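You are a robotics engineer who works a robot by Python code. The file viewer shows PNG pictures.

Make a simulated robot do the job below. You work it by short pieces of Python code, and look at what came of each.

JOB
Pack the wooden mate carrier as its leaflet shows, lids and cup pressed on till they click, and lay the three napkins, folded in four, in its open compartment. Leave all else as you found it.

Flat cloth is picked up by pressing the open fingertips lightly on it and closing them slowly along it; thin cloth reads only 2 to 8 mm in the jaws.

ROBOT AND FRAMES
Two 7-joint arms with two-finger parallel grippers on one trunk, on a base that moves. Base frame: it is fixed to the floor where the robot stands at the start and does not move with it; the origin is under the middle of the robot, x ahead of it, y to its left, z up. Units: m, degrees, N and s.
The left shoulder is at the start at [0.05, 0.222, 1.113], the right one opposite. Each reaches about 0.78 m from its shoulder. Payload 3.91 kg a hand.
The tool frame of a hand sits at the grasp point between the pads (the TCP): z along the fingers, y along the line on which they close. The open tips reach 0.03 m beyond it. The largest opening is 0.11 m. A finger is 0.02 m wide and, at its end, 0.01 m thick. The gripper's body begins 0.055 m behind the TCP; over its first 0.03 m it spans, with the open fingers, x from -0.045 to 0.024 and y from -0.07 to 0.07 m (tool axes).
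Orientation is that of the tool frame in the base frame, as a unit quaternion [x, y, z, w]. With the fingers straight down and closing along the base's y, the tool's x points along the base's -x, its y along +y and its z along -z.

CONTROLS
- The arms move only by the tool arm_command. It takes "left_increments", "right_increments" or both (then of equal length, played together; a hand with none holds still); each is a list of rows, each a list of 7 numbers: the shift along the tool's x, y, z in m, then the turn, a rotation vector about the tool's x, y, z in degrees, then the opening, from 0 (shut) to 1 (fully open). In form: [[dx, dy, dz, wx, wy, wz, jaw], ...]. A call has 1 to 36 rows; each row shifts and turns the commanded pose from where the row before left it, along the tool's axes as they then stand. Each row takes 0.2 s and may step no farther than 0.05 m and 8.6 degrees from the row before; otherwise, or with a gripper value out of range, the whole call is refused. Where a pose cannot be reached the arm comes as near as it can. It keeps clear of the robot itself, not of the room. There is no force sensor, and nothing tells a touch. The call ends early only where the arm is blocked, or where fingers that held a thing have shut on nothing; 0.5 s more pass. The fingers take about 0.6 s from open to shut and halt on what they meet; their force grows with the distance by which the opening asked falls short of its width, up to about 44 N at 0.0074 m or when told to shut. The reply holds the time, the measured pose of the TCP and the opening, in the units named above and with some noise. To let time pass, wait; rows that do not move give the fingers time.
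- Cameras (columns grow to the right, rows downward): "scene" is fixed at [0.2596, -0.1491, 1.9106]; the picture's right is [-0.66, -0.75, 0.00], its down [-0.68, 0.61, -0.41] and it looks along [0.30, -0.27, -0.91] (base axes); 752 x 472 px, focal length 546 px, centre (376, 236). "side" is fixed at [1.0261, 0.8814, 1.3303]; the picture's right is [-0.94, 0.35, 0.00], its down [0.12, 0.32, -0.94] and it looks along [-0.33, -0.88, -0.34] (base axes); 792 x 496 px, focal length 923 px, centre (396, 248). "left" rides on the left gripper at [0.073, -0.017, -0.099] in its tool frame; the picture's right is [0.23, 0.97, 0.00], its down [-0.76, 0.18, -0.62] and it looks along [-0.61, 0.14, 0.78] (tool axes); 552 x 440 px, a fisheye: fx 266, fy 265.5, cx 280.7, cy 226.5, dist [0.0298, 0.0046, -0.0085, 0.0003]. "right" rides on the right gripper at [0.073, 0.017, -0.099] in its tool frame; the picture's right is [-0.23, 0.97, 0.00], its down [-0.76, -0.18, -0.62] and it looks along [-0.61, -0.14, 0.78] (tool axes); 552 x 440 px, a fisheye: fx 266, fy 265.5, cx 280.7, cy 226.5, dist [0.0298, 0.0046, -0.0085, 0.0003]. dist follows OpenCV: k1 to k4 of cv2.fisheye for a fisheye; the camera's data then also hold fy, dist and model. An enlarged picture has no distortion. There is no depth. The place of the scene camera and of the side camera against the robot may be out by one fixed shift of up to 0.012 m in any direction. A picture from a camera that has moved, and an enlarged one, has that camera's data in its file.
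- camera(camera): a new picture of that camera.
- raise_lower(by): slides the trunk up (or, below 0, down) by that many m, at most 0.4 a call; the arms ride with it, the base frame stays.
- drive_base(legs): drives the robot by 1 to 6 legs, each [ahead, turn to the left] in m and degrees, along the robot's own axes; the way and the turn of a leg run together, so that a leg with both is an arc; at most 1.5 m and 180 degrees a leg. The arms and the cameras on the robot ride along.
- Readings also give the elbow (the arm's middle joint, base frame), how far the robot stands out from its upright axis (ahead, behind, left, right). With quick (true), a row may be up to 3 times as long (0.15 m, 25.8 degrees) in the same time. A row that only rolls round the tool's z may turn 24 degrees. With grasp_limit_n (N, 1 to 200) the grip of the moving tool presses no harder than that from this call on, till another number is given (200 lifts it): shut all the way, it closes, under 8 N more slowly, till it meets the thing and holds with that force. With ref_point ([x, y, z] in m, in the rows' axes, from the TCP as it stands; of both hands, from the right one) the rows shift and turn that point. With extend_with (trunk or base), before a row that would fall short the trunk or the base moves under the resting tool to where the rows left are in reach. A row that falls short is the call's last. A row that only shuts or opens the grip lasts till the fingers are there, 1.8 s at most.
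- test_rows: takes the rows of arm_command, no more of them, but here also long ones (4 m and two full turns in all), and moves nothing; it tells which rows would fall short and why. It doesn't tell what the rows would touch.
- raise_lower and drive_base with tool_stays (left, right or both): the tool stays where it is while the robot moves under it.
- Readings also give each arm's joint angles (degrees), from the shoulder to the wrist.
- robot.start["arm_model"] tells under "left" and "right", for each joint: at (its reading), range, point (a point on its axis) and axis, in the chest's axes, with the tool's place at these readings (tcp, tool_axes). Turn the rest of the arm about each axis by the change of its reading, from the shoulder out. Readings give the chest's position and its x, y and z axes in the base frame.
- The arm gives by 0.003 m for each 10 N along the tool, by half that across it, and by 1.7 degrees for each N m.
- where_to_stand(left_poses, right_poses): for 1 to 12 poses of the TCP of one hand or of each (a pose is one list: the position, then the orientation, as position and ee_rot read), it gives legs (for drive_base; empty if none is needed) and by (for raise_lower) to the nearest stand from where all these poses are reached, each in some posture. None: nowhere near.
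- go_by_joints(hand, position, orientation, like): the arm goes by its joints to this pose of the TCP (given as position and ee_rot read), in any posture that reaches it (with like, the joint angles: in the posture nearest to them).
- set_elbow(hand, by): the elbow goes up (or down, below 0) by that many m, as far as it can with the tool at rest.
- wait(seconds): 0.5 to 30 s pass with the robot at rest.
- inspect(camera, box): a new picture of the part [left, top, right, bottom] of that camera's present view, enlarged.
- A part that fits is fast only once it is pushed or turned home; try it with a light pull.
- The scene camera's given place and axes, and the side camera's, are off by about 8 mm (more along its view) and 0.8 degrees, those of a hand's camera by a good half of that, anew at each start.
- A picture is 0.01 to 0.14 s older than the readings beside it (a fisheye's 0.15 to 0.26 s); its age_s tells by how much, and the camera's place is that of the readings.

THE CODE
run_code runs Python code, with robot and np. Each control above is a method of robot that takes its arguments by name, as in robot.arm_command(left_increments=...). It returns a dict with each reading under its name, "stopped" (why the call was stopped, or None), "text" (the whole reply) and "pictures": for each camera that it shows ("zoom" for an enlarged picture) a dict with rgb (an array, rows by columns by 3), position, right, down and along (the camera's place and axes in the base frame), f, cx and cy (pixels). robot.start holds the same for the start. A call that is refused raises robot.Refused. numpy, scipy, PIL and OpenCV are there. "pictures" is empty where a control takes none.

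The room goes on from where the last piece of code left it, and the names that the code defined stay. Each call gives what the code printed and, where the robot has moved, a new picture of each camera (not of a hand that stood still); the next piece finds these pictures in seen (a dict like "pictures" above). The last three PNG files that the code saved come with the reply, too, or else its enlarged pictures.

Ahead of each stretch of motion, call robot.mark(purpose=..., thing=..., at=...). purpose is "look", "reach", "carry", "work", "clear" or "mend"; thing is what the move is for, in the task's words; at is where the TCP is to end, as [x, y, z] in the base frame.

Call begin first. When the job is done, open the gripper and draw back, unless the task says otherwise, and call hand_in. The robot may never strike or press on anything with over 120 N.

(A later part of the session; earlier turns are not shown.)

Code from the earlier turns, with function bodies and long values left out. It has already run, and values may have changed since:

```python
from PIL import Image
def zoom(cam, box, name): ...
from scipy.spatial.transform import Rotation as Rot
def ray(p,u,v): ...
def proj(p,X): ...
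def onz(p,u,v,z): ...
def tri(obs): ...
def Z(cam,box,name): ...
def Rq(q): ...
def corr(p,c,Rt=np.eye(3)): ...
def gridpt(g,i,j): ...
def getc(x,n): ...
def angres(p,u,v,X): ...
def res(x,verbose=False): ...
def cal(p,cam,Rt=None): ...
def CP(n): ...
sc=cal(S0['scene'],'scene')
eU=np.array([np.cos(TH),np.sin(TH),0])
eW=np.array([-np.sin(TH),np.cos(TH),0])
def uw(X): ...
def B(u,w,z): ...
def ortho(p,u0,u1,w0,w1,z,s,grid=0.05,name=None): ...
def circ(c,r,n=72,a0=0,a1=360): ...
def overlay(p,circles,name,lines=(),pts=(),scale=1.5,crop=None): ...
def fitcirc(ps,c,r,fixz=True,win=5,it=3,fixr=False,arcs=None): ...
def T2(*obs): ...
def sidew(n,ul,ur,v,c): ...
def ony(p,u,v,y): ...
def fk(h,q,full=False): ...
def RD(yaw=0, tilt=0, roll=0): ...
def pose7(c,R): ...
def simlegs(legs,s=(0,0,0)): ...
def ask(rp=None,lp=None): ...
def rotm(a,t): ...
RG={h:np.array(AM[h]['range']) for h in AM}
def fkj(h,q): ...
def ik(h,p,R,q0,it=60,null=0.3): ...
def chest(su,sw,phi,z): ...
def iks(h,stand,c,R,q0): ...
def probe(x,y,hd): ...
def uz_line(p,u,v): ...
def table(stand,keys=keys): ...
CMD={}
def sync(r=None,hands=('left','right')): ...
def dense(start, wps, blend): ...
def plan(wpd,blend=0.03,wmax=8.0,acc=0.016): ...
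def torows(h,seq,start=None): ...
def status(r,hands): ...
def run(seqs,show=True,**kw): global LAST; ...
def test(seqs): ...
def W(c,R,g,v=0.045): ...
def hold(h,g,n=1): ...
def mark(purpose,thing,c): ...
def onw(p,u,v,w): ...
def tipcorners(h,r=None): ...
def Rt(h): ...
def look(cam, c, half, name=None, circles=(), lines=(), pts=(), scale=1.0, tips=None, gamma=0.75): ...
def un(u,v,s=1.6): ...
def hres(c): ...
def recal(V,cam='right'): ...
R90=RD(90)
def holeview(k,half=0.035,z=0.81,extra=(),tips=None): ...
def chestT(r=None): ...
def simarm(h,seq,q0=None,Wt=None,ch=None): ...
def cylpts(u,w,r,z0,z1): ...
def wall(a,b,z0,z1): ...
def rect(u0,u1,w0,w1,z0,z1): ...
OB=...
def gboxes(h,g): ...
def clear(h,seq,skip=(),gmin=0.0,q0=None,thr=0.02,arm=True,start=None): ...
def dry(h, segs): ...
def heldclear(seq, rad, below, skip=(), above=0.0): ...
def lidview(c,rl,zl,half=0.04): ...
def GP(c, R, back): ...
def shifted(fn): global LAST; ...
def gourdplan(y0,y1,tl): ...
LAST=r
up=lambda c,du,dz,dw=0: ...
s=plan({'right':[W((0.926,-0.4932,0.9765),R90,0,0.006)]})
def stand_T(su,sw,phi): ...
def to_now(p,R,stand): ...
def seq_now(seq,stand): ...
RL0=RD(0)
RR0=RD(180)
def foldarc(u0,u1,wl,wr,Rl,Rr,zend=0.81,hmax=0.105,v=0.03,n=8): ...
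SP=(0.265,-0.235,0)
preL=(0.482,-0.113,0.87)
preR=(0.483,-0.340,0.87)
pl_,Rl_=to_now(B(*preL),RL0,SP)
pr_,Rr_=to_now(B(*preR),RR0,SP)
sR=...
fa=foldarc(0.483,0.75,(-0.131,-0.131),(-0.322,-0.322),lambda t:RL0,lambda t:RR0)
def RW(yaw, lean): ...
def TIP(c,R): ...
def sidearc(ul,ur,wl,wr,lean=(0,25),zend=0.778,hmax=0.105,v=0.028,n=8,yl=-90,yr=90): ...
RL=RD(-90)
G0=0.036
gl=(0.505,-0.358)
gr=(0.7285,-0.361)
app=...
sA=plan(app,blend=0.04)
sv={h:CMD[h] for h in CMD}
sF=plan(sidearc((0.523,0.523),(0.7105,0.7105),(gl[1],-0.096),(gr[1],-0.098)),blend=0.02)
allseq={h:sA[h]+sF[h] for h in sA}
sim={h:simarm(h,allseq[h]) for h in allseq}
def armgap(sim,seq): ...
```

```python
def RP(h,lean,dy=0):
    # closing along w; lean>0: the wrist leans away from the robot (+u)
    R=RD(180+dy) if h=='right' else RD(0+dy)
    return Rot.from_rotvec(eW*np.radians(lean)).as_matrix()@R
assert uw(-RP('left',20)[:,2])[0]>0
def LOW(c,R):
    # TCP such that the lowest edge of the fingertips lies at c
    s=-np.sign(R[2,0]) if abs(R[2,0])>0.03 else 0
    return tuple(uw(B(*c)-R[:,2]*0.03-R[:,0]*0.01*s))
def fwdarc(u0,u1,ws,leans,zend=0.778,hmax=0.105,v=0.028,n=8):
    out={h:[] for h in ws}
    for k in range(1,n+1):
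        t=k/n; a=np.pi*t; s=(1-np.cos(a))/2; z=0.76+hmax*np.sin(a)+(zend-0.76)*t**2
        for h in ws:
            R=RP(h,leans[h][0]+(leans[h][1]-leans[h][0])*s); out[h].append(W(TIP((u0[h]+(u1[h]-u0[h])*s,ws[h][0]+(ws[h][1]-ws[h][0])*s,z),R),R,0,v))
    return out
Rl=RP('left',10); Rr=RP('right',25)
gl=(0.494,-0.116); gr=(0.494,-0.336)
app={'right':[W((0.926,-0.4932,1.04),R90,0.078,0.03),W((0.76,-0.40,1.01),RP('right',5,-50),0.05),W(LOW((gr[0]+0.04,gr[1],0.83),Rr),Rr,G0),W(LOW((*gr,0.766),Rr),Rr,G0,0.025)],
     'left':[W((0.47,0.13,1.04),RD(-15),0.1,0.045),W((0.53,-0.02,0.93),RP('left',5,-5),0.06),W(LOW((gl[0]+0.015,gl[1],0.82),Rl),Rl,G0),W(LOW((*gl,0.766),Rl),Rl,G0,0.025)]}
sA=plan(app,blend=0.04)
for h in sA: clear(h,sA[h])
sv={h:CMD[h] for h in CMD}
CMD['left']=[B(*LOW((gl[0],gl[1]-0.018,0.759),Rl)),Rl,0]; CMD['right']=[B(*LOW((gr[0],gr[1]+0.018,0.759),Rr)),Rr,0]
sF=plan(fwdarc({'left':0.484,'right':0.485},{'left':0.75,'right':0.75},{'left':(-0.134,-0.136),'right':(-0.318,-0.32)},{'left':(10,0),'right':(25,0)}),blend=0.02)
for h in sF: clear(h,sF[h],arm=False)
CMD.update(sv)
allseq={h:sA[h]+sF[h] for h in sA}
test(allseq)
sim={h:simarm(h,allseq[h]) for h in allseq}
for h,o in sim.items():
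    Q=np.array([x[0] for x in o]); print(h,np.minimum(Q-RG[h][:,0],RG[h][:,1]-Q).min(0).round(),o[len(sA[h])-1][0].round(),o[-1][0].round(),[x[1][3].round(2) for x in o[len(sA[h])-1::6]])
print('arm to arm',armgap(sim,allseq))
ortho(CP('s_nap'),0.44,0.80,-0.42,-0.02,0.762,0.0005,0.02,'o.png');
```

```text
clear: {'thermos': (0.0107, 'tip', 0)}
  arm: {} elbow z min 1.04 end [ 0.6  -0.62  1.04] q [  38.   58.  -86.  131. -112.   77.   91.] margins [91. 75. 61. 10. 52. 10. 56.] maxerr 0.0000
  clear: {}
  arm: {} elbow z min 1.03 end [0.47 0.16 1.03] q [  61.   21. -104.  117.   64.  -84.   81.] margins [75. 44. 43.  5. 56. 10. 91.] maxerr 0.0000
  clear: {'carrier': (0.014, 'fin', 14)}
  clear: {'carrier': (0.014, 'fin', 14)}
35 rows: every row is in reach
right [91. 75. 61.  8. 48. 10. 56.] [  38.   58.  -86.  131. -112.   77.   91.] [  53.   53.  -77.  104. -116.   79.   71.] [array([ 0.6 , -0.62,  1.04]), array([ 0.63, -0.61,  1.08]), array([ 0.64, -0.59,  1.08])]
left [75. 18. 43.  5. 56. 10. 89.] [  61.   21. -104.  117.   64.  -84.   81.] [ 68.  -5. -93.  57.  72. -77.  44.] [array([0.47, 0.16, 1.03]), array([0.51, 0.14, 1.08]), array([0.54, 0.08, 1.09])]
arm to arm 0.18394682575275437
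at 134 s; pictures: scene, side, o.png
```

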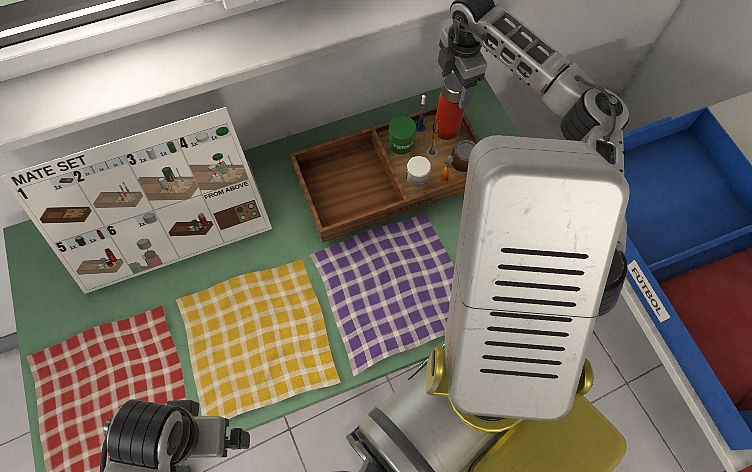

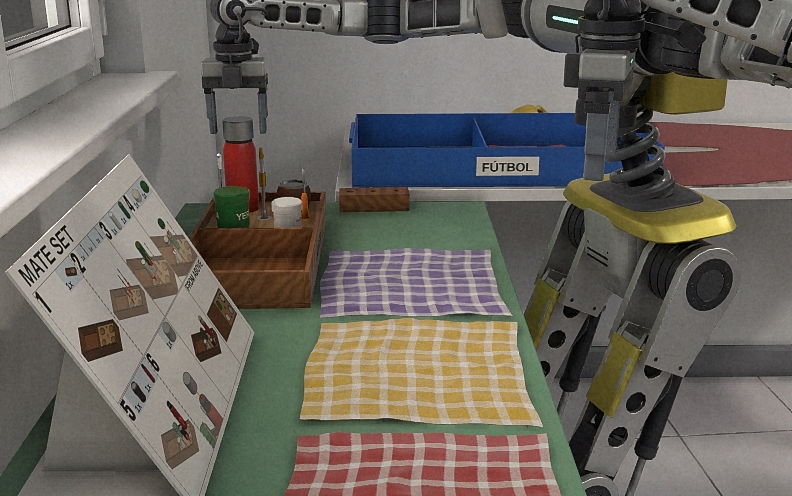

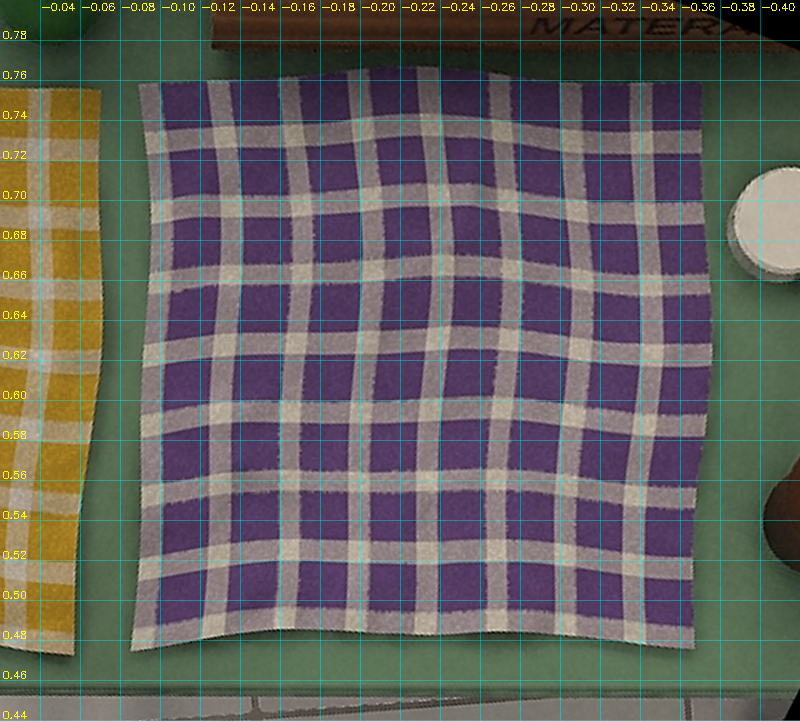

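```python
gl=(0.497,-0.117); gr=(0.496,-0.336)
app={'right':[W((0.926,-0.4932,1.04),R90,0.078,0.03),W((0.76,-0.40,1.01),RP('right',5,-50),0.05),W(LOW((gr[0]+0.04,gr[1],0.83),Rr),Rr,G0),W(LOW((*gr,0.772),Rr),Rr,G0,0.025),W(LOW((*gr,0.7598),Rr),Rr,G0,0.005)],
     'left':[W((0.47,0.13,1.04),RD(-15),0.1,0.045),W((0.53,-0.02,0.93),RP('left',5,-5),0.06),W(LOW((gl[0]+0.015,gl[1],0.82),Rl),Rl,G0),W(LOW((*gl,0.772),Rl),Rl,G0,0.025),W(LOW((*gl,0.7598),Rl),Rl,G0,0.005)]}
mark('reach','purple napkin',LOW((*gr,0.7598),Rr))
run(plan(app,blend=[0.035,0.04,0.04,0.004]))
a=look('side',(0.50,-0.2,0.77),0.09,'a.png'); b=look('left',(*gl,0.762),0.05,'b.png'); c=look('right',(*gr,0.762),0.05,'c.png')
```

```text
right uwz [ 0.4989 -0.3357  0.7925] err mm [-0.7  0.3  1.3] rot err [-0.05  0.07  0.16] grip 0.0341 q [  38.   58.  -86.  130. -112.   76.   91.] elbow [ 0.6  -0.61  1.04]
left uwz [ 0.4919 -0.117   0.7926] err mm [-0.5 -0.   1.5] rot err [-0.06 -0.23 -0.14] grip 0.0351 q [  59.   21. -102.  116.   63.  -85.   79.] elbow [0.46 0.16 1.02]
t 139.3 chest [ 0.2928 -0.2305  1.1769] stopped None
at 139 s; pictures: scene, right, left, side, a.png, b.png, c.png
```

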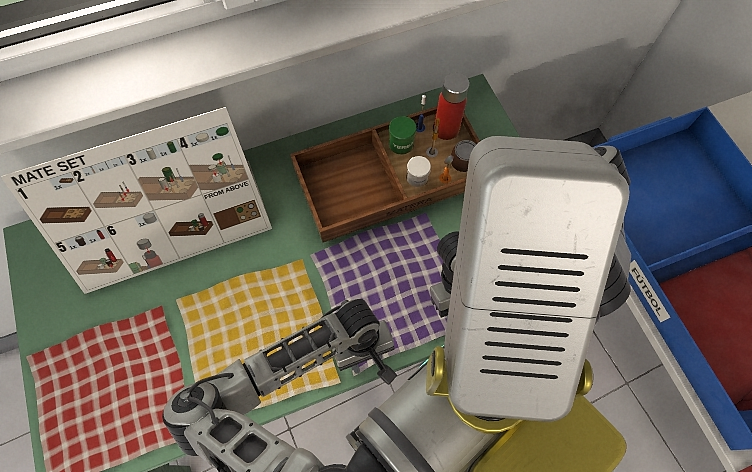

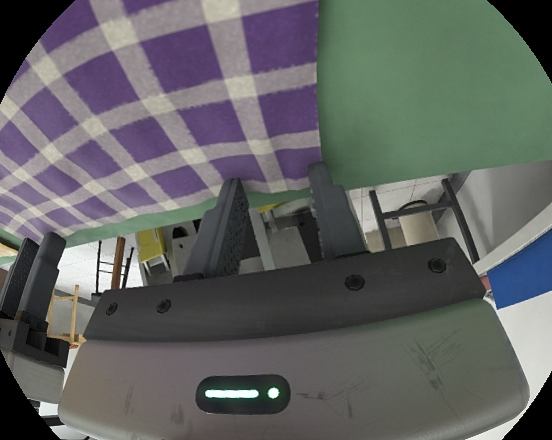

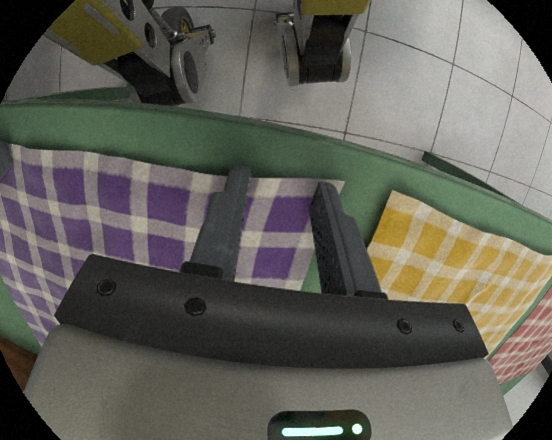

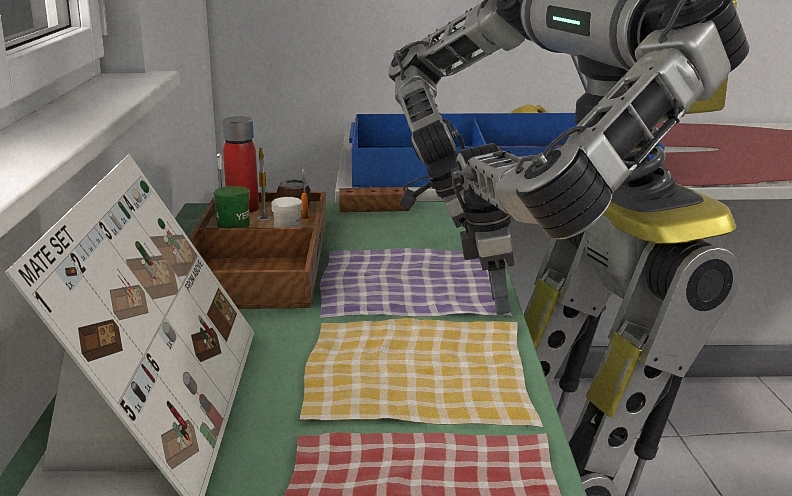

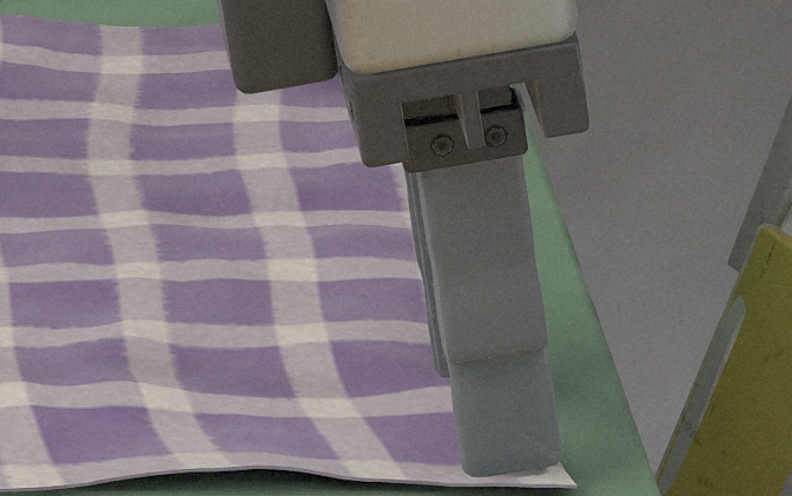

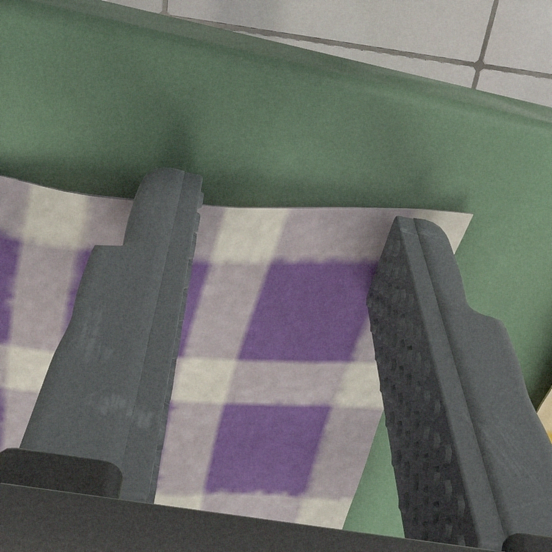

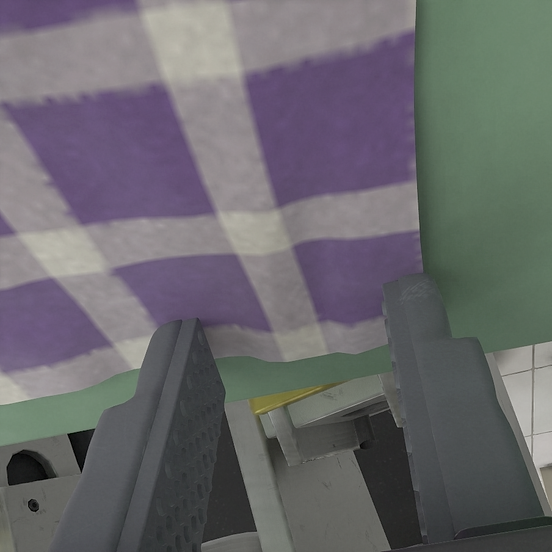

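```python
def pinch(dirs,g0,step=0.0048,follow=1.0):
    # close along the cloth; dirs: unit vectors toward the finger that is to stay in place
    gs=list(np.linspace(g0,0.0125,max(2,int(round((g0-0.0125)/step))+1))[1:])+[0,0,0]
    out={}
    for h,d in dirs.items():
        p,R,_=CMD[h]; out[h]=[(p+np.array(d)*follow*(g0-max(g,0.004))/2,R,g/0.11) for g in gs]
    return out
mark('work','purple napkin',uw(CMD['right'][0]+0.016*eW))
r=run(pinch({'left':-eW,'right':eW},G0),grasp_limit_n=200)
b=look('left',(gl[0],gl[1]-0.016,0.765),0.05,'b.png'); c=look('right',(gr[0],gr[1]+0.016,0.765),0.05,'c.png')
```

```text
left uwz [ 0.492  -0.1329  0.7926] err mm [-0.4  0.1  1.5] rot err [ 0.16 -0.19 -0.16] grip 0.0 q [  58.   18. -102.  114.   63.  -86.   81.] elbow [0.47 0.15 1.02]
right uwz [ 0.4987 -0.32    0.7925] err mm [-0.9  0.   1.3] rot err [0.02 0.31 0.15] grip 0.0 q [  38.   54.  -86.  129. -112.   78.   92.] elbow [ 0.6  -0.6   1.03]
t 141.1 chest [ 0.2928 -0.2305  1.1768] stopped None
at 141 s; pictures: scene, right, left, side, b.png, c.png
```

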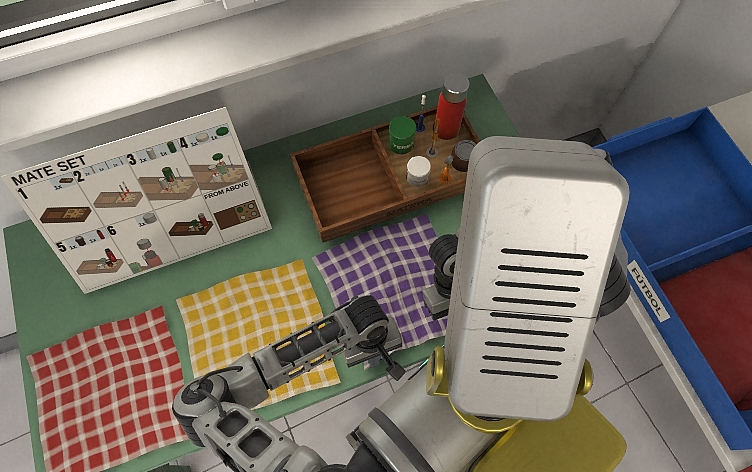

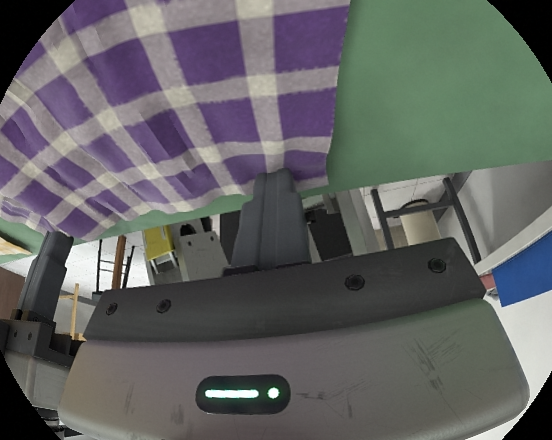

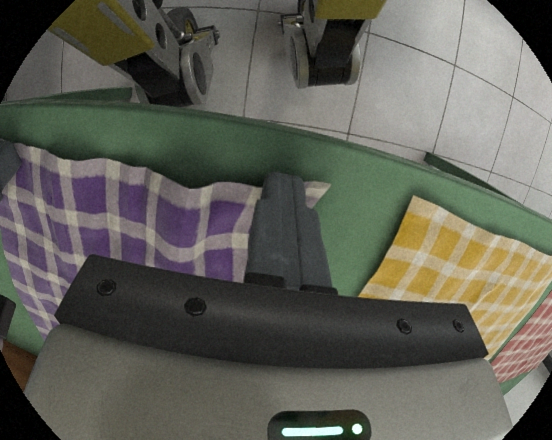

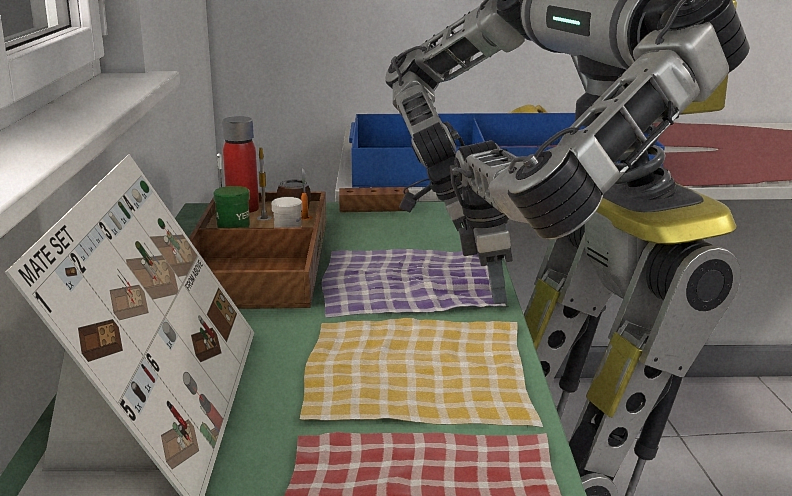

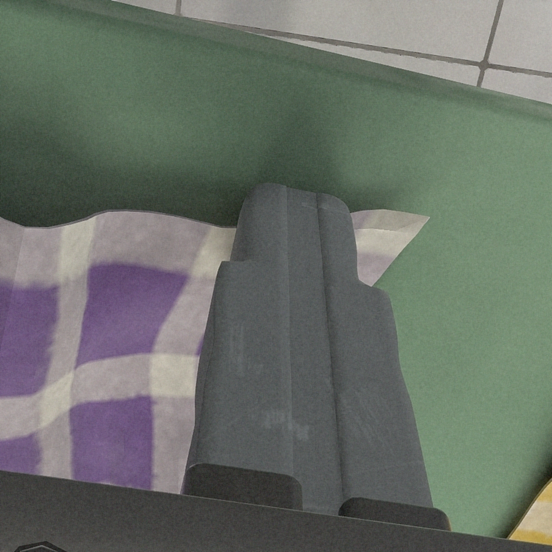

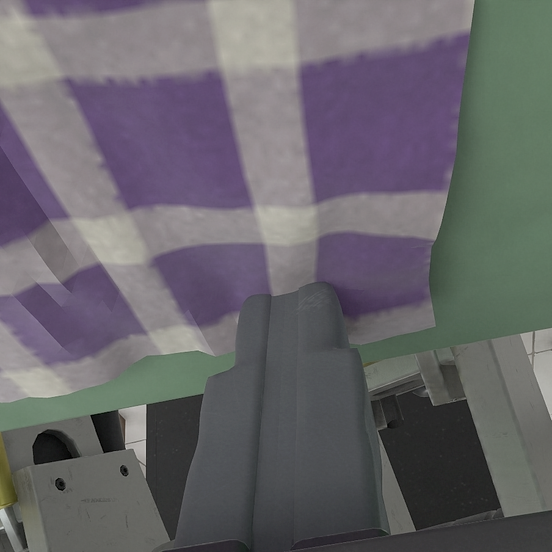

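```python
mark('work','purple napkin',uw(CMD['right'][0]+B(0.003,0,0.02)))
run(plan({h:[(CMD[h][0]+B(0.003,0,0.02),CMD[h][1],0,0.01)] for h in ('left','right')}))
a=look('side',(0.50,-0.15,0.775),0.07,'a.png'); b=look('left',(gl[0],gl[1]-0.016,0.775),0.05,'b.png'); c=look('right',(gr[0],gr[1]+0.016,0.775),0.05,'c.png')
```

```text
left uwz [ 0.4944 -0.1327  0.8115] err mm [-0.9  0.3  0.4] rot err [ 0.13 -0.08 -0.27] grip 0.0 q [  60.   18. -100.  116.   65.  -88.   82.] elbow [0.47 0.15 1.03]
right uwz [ 0.5021 -0.3196  0.8115] err mm [-0.5  0.4  0.3] rot err [0.04 0.2  0.14] grip 0.0 q [  40.   56.  -84.  132. -110.   80.   94.] elbow [ 0.61 -0.6   1.04]
t 142.2 chest [ 0.2931 -0.2305  1.1768] stopped None
at 142 s; pictures: scene, right, left, side, a.png, b.png, c.png
```

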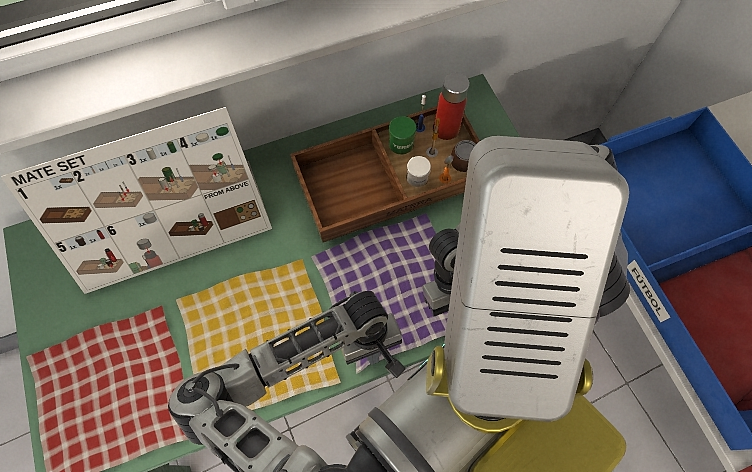

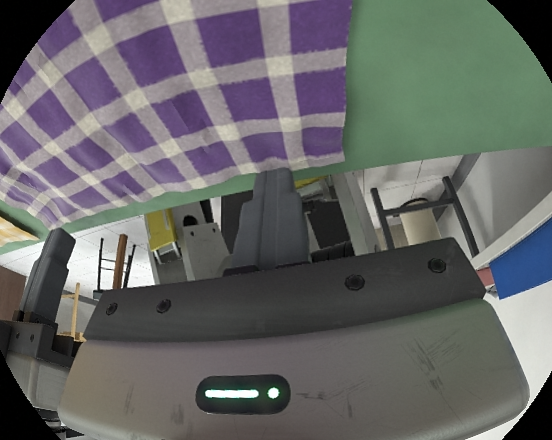

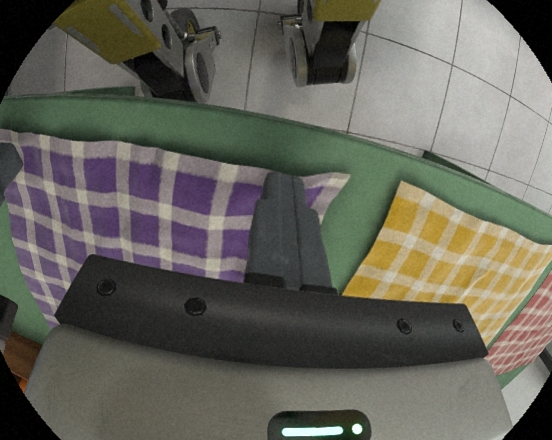

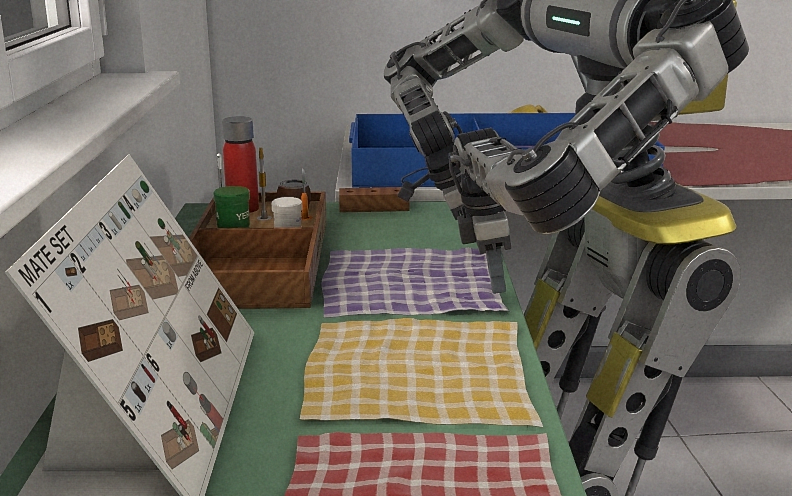

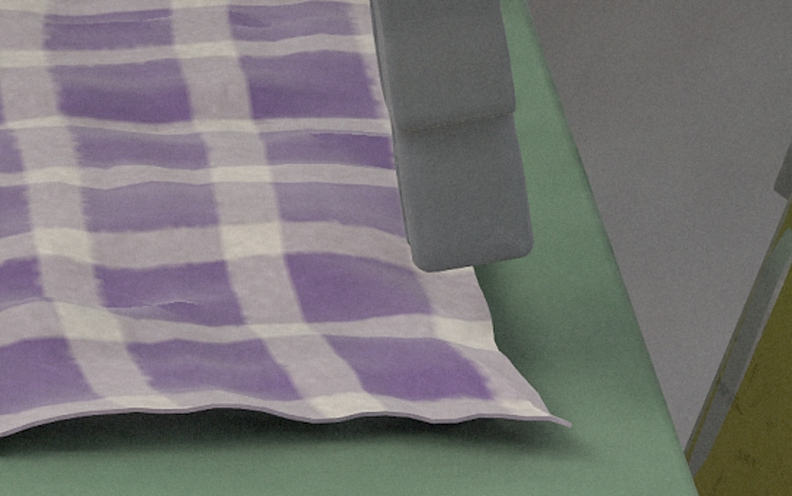

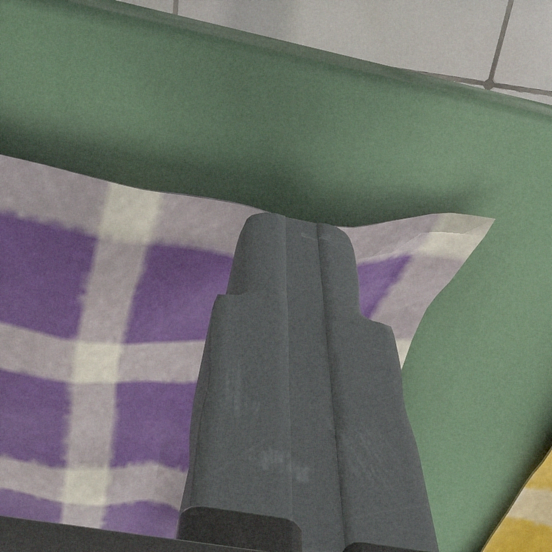

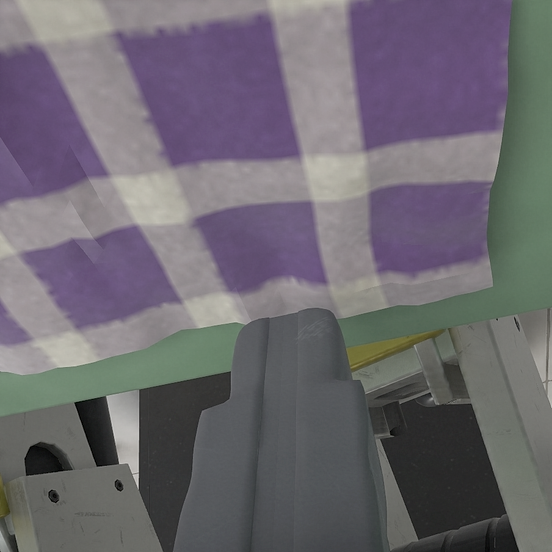

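```python
print('NL',uw(onz(b,495,218,0.762)),tri([(b,495,218),(a,571,425)])[0],uw(tri([(b,495,218),(a,571,425)])[0]))
print('NR',uw(onz(c,492,287,0.762)))
print('left edge',[uw(onz(b,u,v,0.762)).round(3) for u,v in ((430,305),(402,370),(350,227),(250,207),(100,178),(0,155))])
print('right edge',[uw(onz(c,u,v,0.762)).round(3) for u,v in ((490,220),(505,100),(400,305),(200,327),(50,373))])
pl=cal(robot.camera(camera='left')['pictures']['left'],'left',Rt('left')); pr=cal(robot.camera(camera='right')['pictures']['right'],'right',Rt('right'))
ortho(pr,0.44,0.66,-0.42,-0.14,0.762,0.0004,0.02,'a.png'); ortho(pl,0.44,0.60,-0.30,-0.02,0.762,0.0004,0.02,'b.png');
```

```text
NL [ 0.4779 -0.0897  0.762 ] [ 0.4189 -0.2455  0.7667] [ 0.4768 -0.0916  0.7667]
NR [ 0.4713 -0.3652  0.762 ]
left edge [array([ 0.5  , -0.097,  0.762]), array([ 0.517, -0.099,  0.762]), array([ 0.486, -0.119,  0.762]), array([ 0.486, -0.14 ,  0.762]), array([ 0.486, -0.171,  0.762]), array([ 0.485, -0.19 ,  0.762])]
right edge [array([ 0.493, -0.364,  0.762]), array([ 0.521, -0.366,  0.762]), array([ 0.472, -0.344,  0.762]), array([ 0.479, -0.297,  0.762]), array([ 0.473, -0.256,  0.762])]
at 142 s; pictures: a.png, b.png
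```

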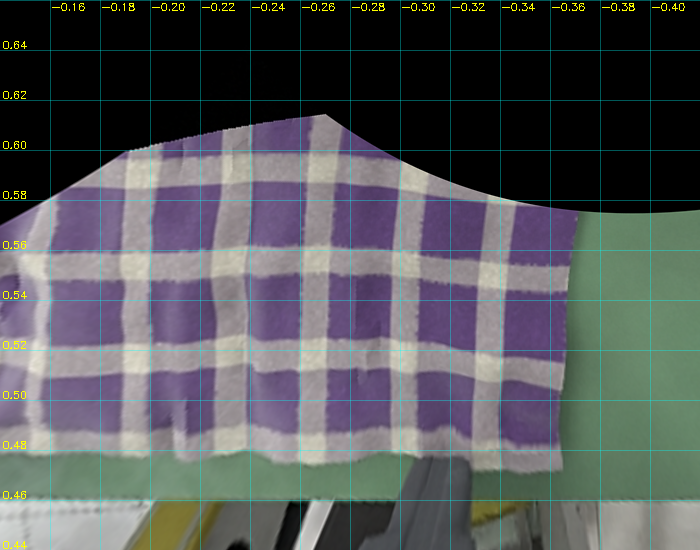

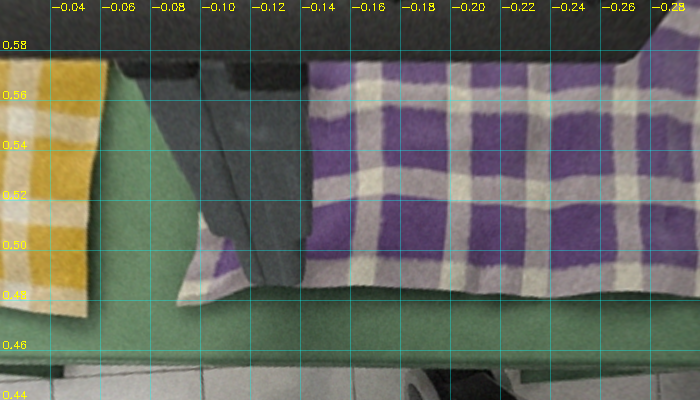

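```python
G1=0.07; gl=(0.499,-0.144); gr=(0.497,-0.318)
mark('mend','purple napkin',LOW((*gr,0.7573),Rr))
run(plan({'left':[W(LOW((*gl,0.774),Rl),Rl,G1,0.01),W(LOW((*gl,0.7573),Rl),Rl,G1,0.005)],'right':[W(LOW((*gr,0.774),Rr),Rr,G1,0.01),W(LOW((*gr,0.7573),Rr),Rr,G1,0.005)]},blend=0.002))
b0=look('left',(*gl,0.765),0.06); c0=look('right',(*gr,0.765),0.06)
mark('work','purple napkin',LOW((*gr,0.7573),Rr))
r=run(pinch({'left':-eW,'right':eW},G1,follow=0))
b=look('left',(*gl,0.765),0.06); c=look('right',(*gr,0.765),0.06)
Image.fromarray(np.hstack([b0['rgb'],c0['rgb']])).save('a.png'); Image.fromarray(np.hstack([b['rgb'],c['rgb']])).save('b.png')
a=look('side',(0.53,-0.2,0.775),0.1,'c.png')
```

```text
left uwz [ 0.4937 -0.1445  0.7925] err mm [-0.7 -0.5  3.9] rot err [ 0.15 -0.2  -0.27] grip 0.0696 q [  57.   16. -102.  113.   63.  -86.   82.] elbow [0.47 0.14 1.02]
right uwz [ 0.5002 -0.3182  0.7924] err mm [-0.4 -0.2  3.7] rot err [0.04 0.2  0.14] grip 0.0696 q [  38.   54.  -86.  129. -112.   78.   92.] elbow [ 0.6  -0.6   1.03]
t 143.7 chest [ 0.2924 -0.2304  1.1773] stopped None
left uwz [ 0.4933 -0.148   0.7926] err mm [-1.1 -4.   4. ] rot err [-0.95  0.09 -0.31] grip 0.0039 q [  57.   16. -101.  113.   63.  -86.   81.] elbow [0.47 0.14 1.01]
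right uwz [ 0.5005 -0.3146  0.7924] err mm [-0.1  3.4  3.7] rot err [ 0.94  0.24 -0.06] grip 0.0036 q [  38.   54.  -85.  129. -112.   77.   92.] elbow [ 0.6  -0.6   1.03]
t 154.1 chest [ 0.2926 -0.2305  1.1768] stopped None
at 154 s; pictures: scene, right, left, side, a.png, b.png, c.png
```

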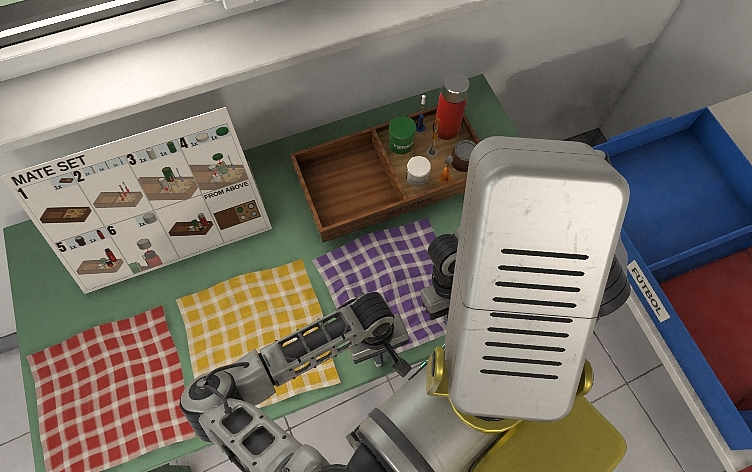

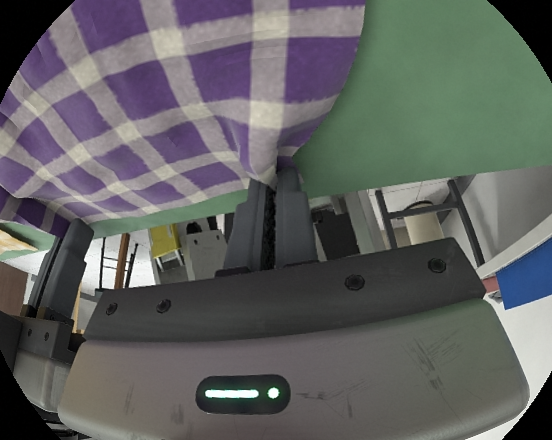

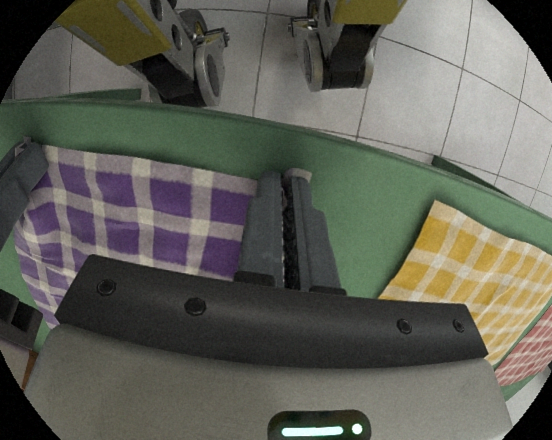

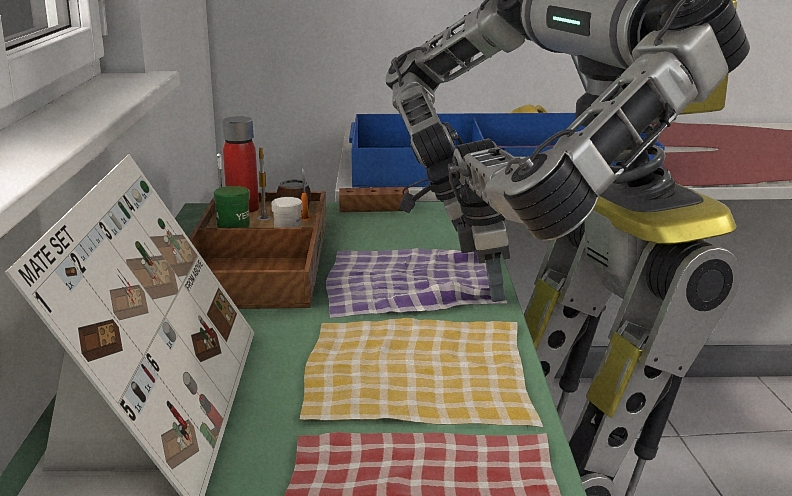

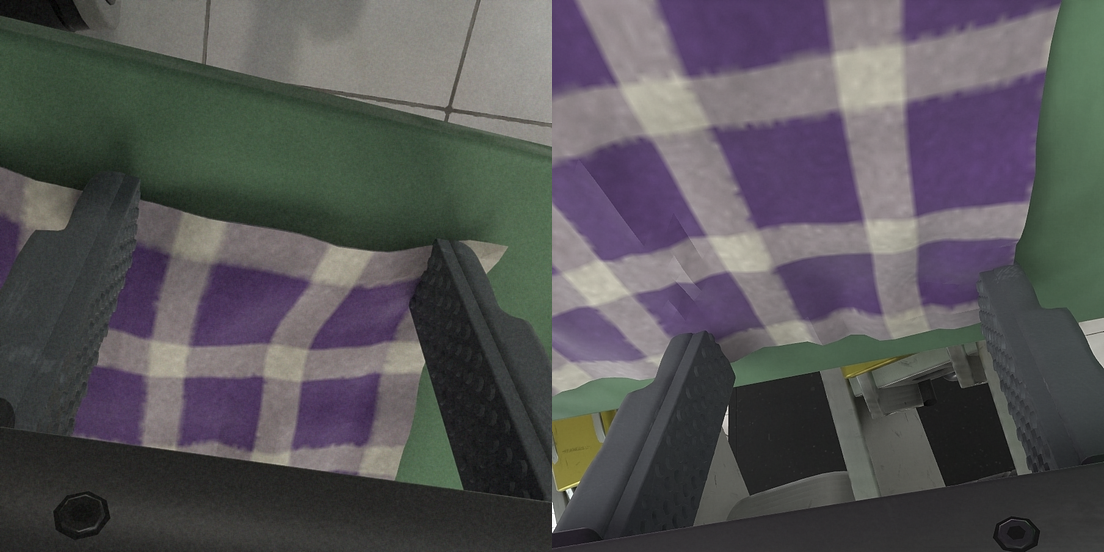

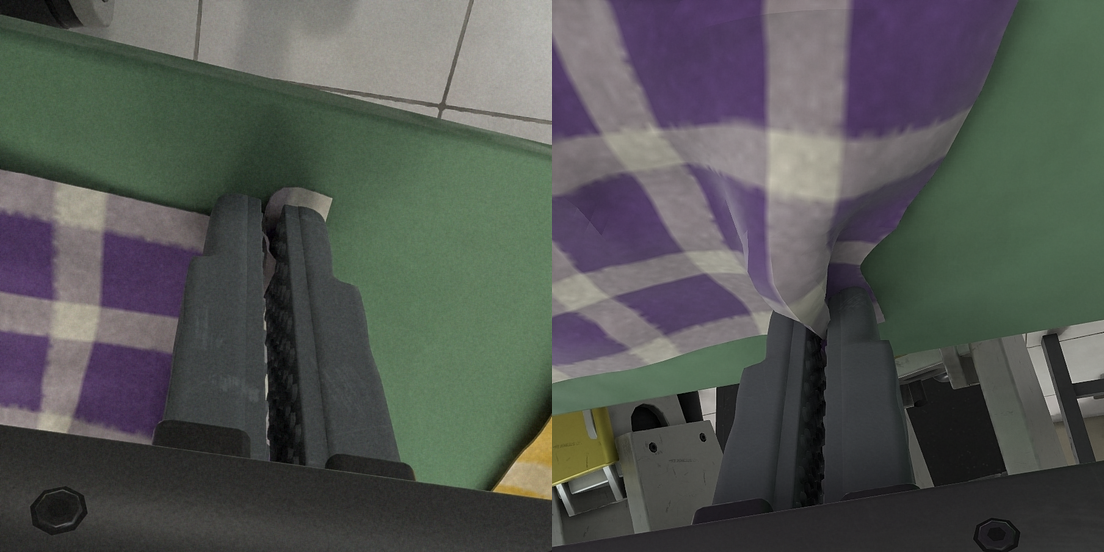

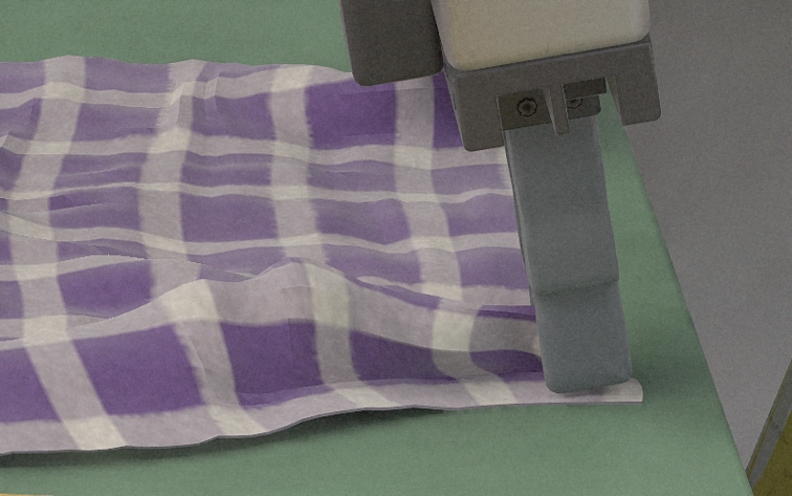

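```python
def top(u0,u1,w0,w1,name,z=0.763,s=0.0005,grid=0.02):
    px=proj(sc,np.array([B(u,w,z) for u in (u0,u1) for w in (w0,w1)])); box=[max(0,px[:,0].min()),max(0,px[:,1].min()),min(752,px[:,0].max()),min(472,px[:,1].max())]
    p=cal(robot.inspect(camera='scene',box=[int(round(x)) for x in box])['pictures']['zoom'],'scene')
    p['rgb']=(255*(p['rgb']/255.)**0.8).astype(np.uint8)
    ortho(p,u0,u1,w0,w1,z,s,grid,name); return p
top(0.46,0.80,-0.41,-0.05,'a.png');
def sideview(c,half,name): return look('side',c,half,name)
sideview((0.63,-0.2,0.78),0.17,'b.png');
```

```text
at 154 s; pictures: a.png, b.png
```

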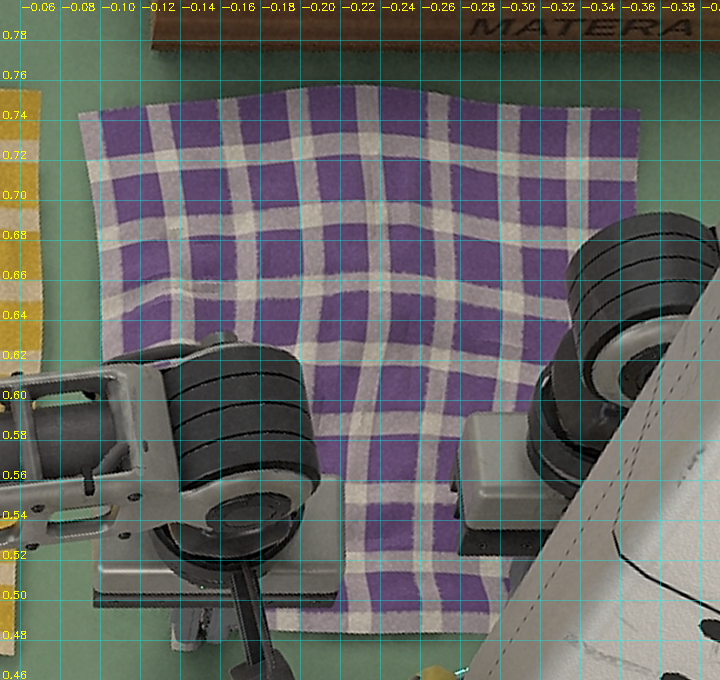

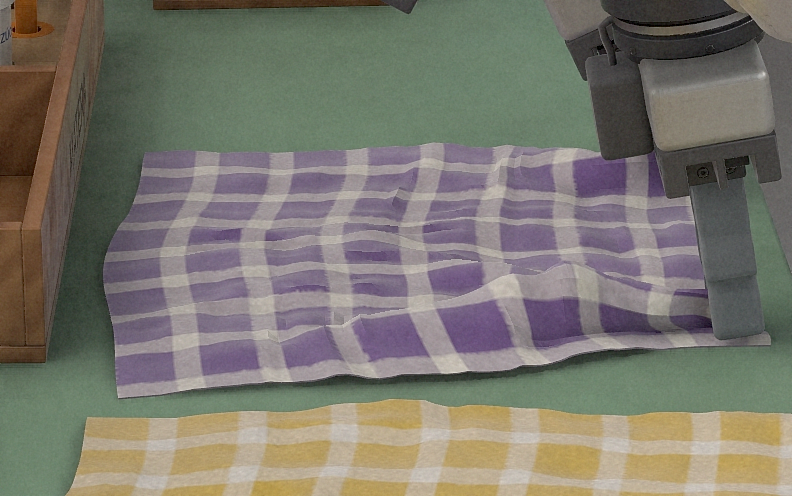

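```python
def tipnow(h): return uw(CMD[h][0]+CMD[h][1][:,2]*0.03)
tl,tr=tipnow('left'),tipnow('right'); print(tl,tr)
wp=fwdarc({'left':tl[0],'right':tr[0]},{'left':0.728,'right':0.729},{'left':(-0.1495,-0.149),'right':(-0.3125,-0.312)},{'left':(10,4),'right':(25,4)},zend=0.787)
sF=plan(wp,blend=0.02)
t=test(sF); assert 'every row is in reach' in t['text']
for h in sF: clear(h,sF[h],arm=False)
mark('work','purple napkin',uw(sF['right'][-1][0]))
run(sF)
top(0.52,0.80,-0.41,-0.05,'a.png'); sideview((0.68,-0.2,0.78),0.12,'b.png');
```

```text
[ 0.4892 -0.144   0.759 ] [ 0.4879 -0.318   0.7615]
14 rows: every row is in reach
  clear: {}
  clear: {}
left uwz [ 0.7289 -0.1502  0.8179] err mm [-1.2 -1.2  1. ] rot err [-0.14  0.16 -0.19] grip 0.002 q [ 68.  -5. -91.  60.  73. -83.  46.] elbow [0.54 0.04 1.06]
right uwz [ 0.7307 -0.3112  0.8181] err mm [-0.4  0.8  1.2] rot err [ 0.02 -0.04  0.14] grip 0.002 q [  55.   52.  -78.  106. -111.   81.   73.] elbow [ 0.65 -0.58  1.06]
t 157.4 chest [ 0.293  -0.2305  1.1767] stopped None
at 157 s; pictures: scene, right, left, side, a.png, b.png
```

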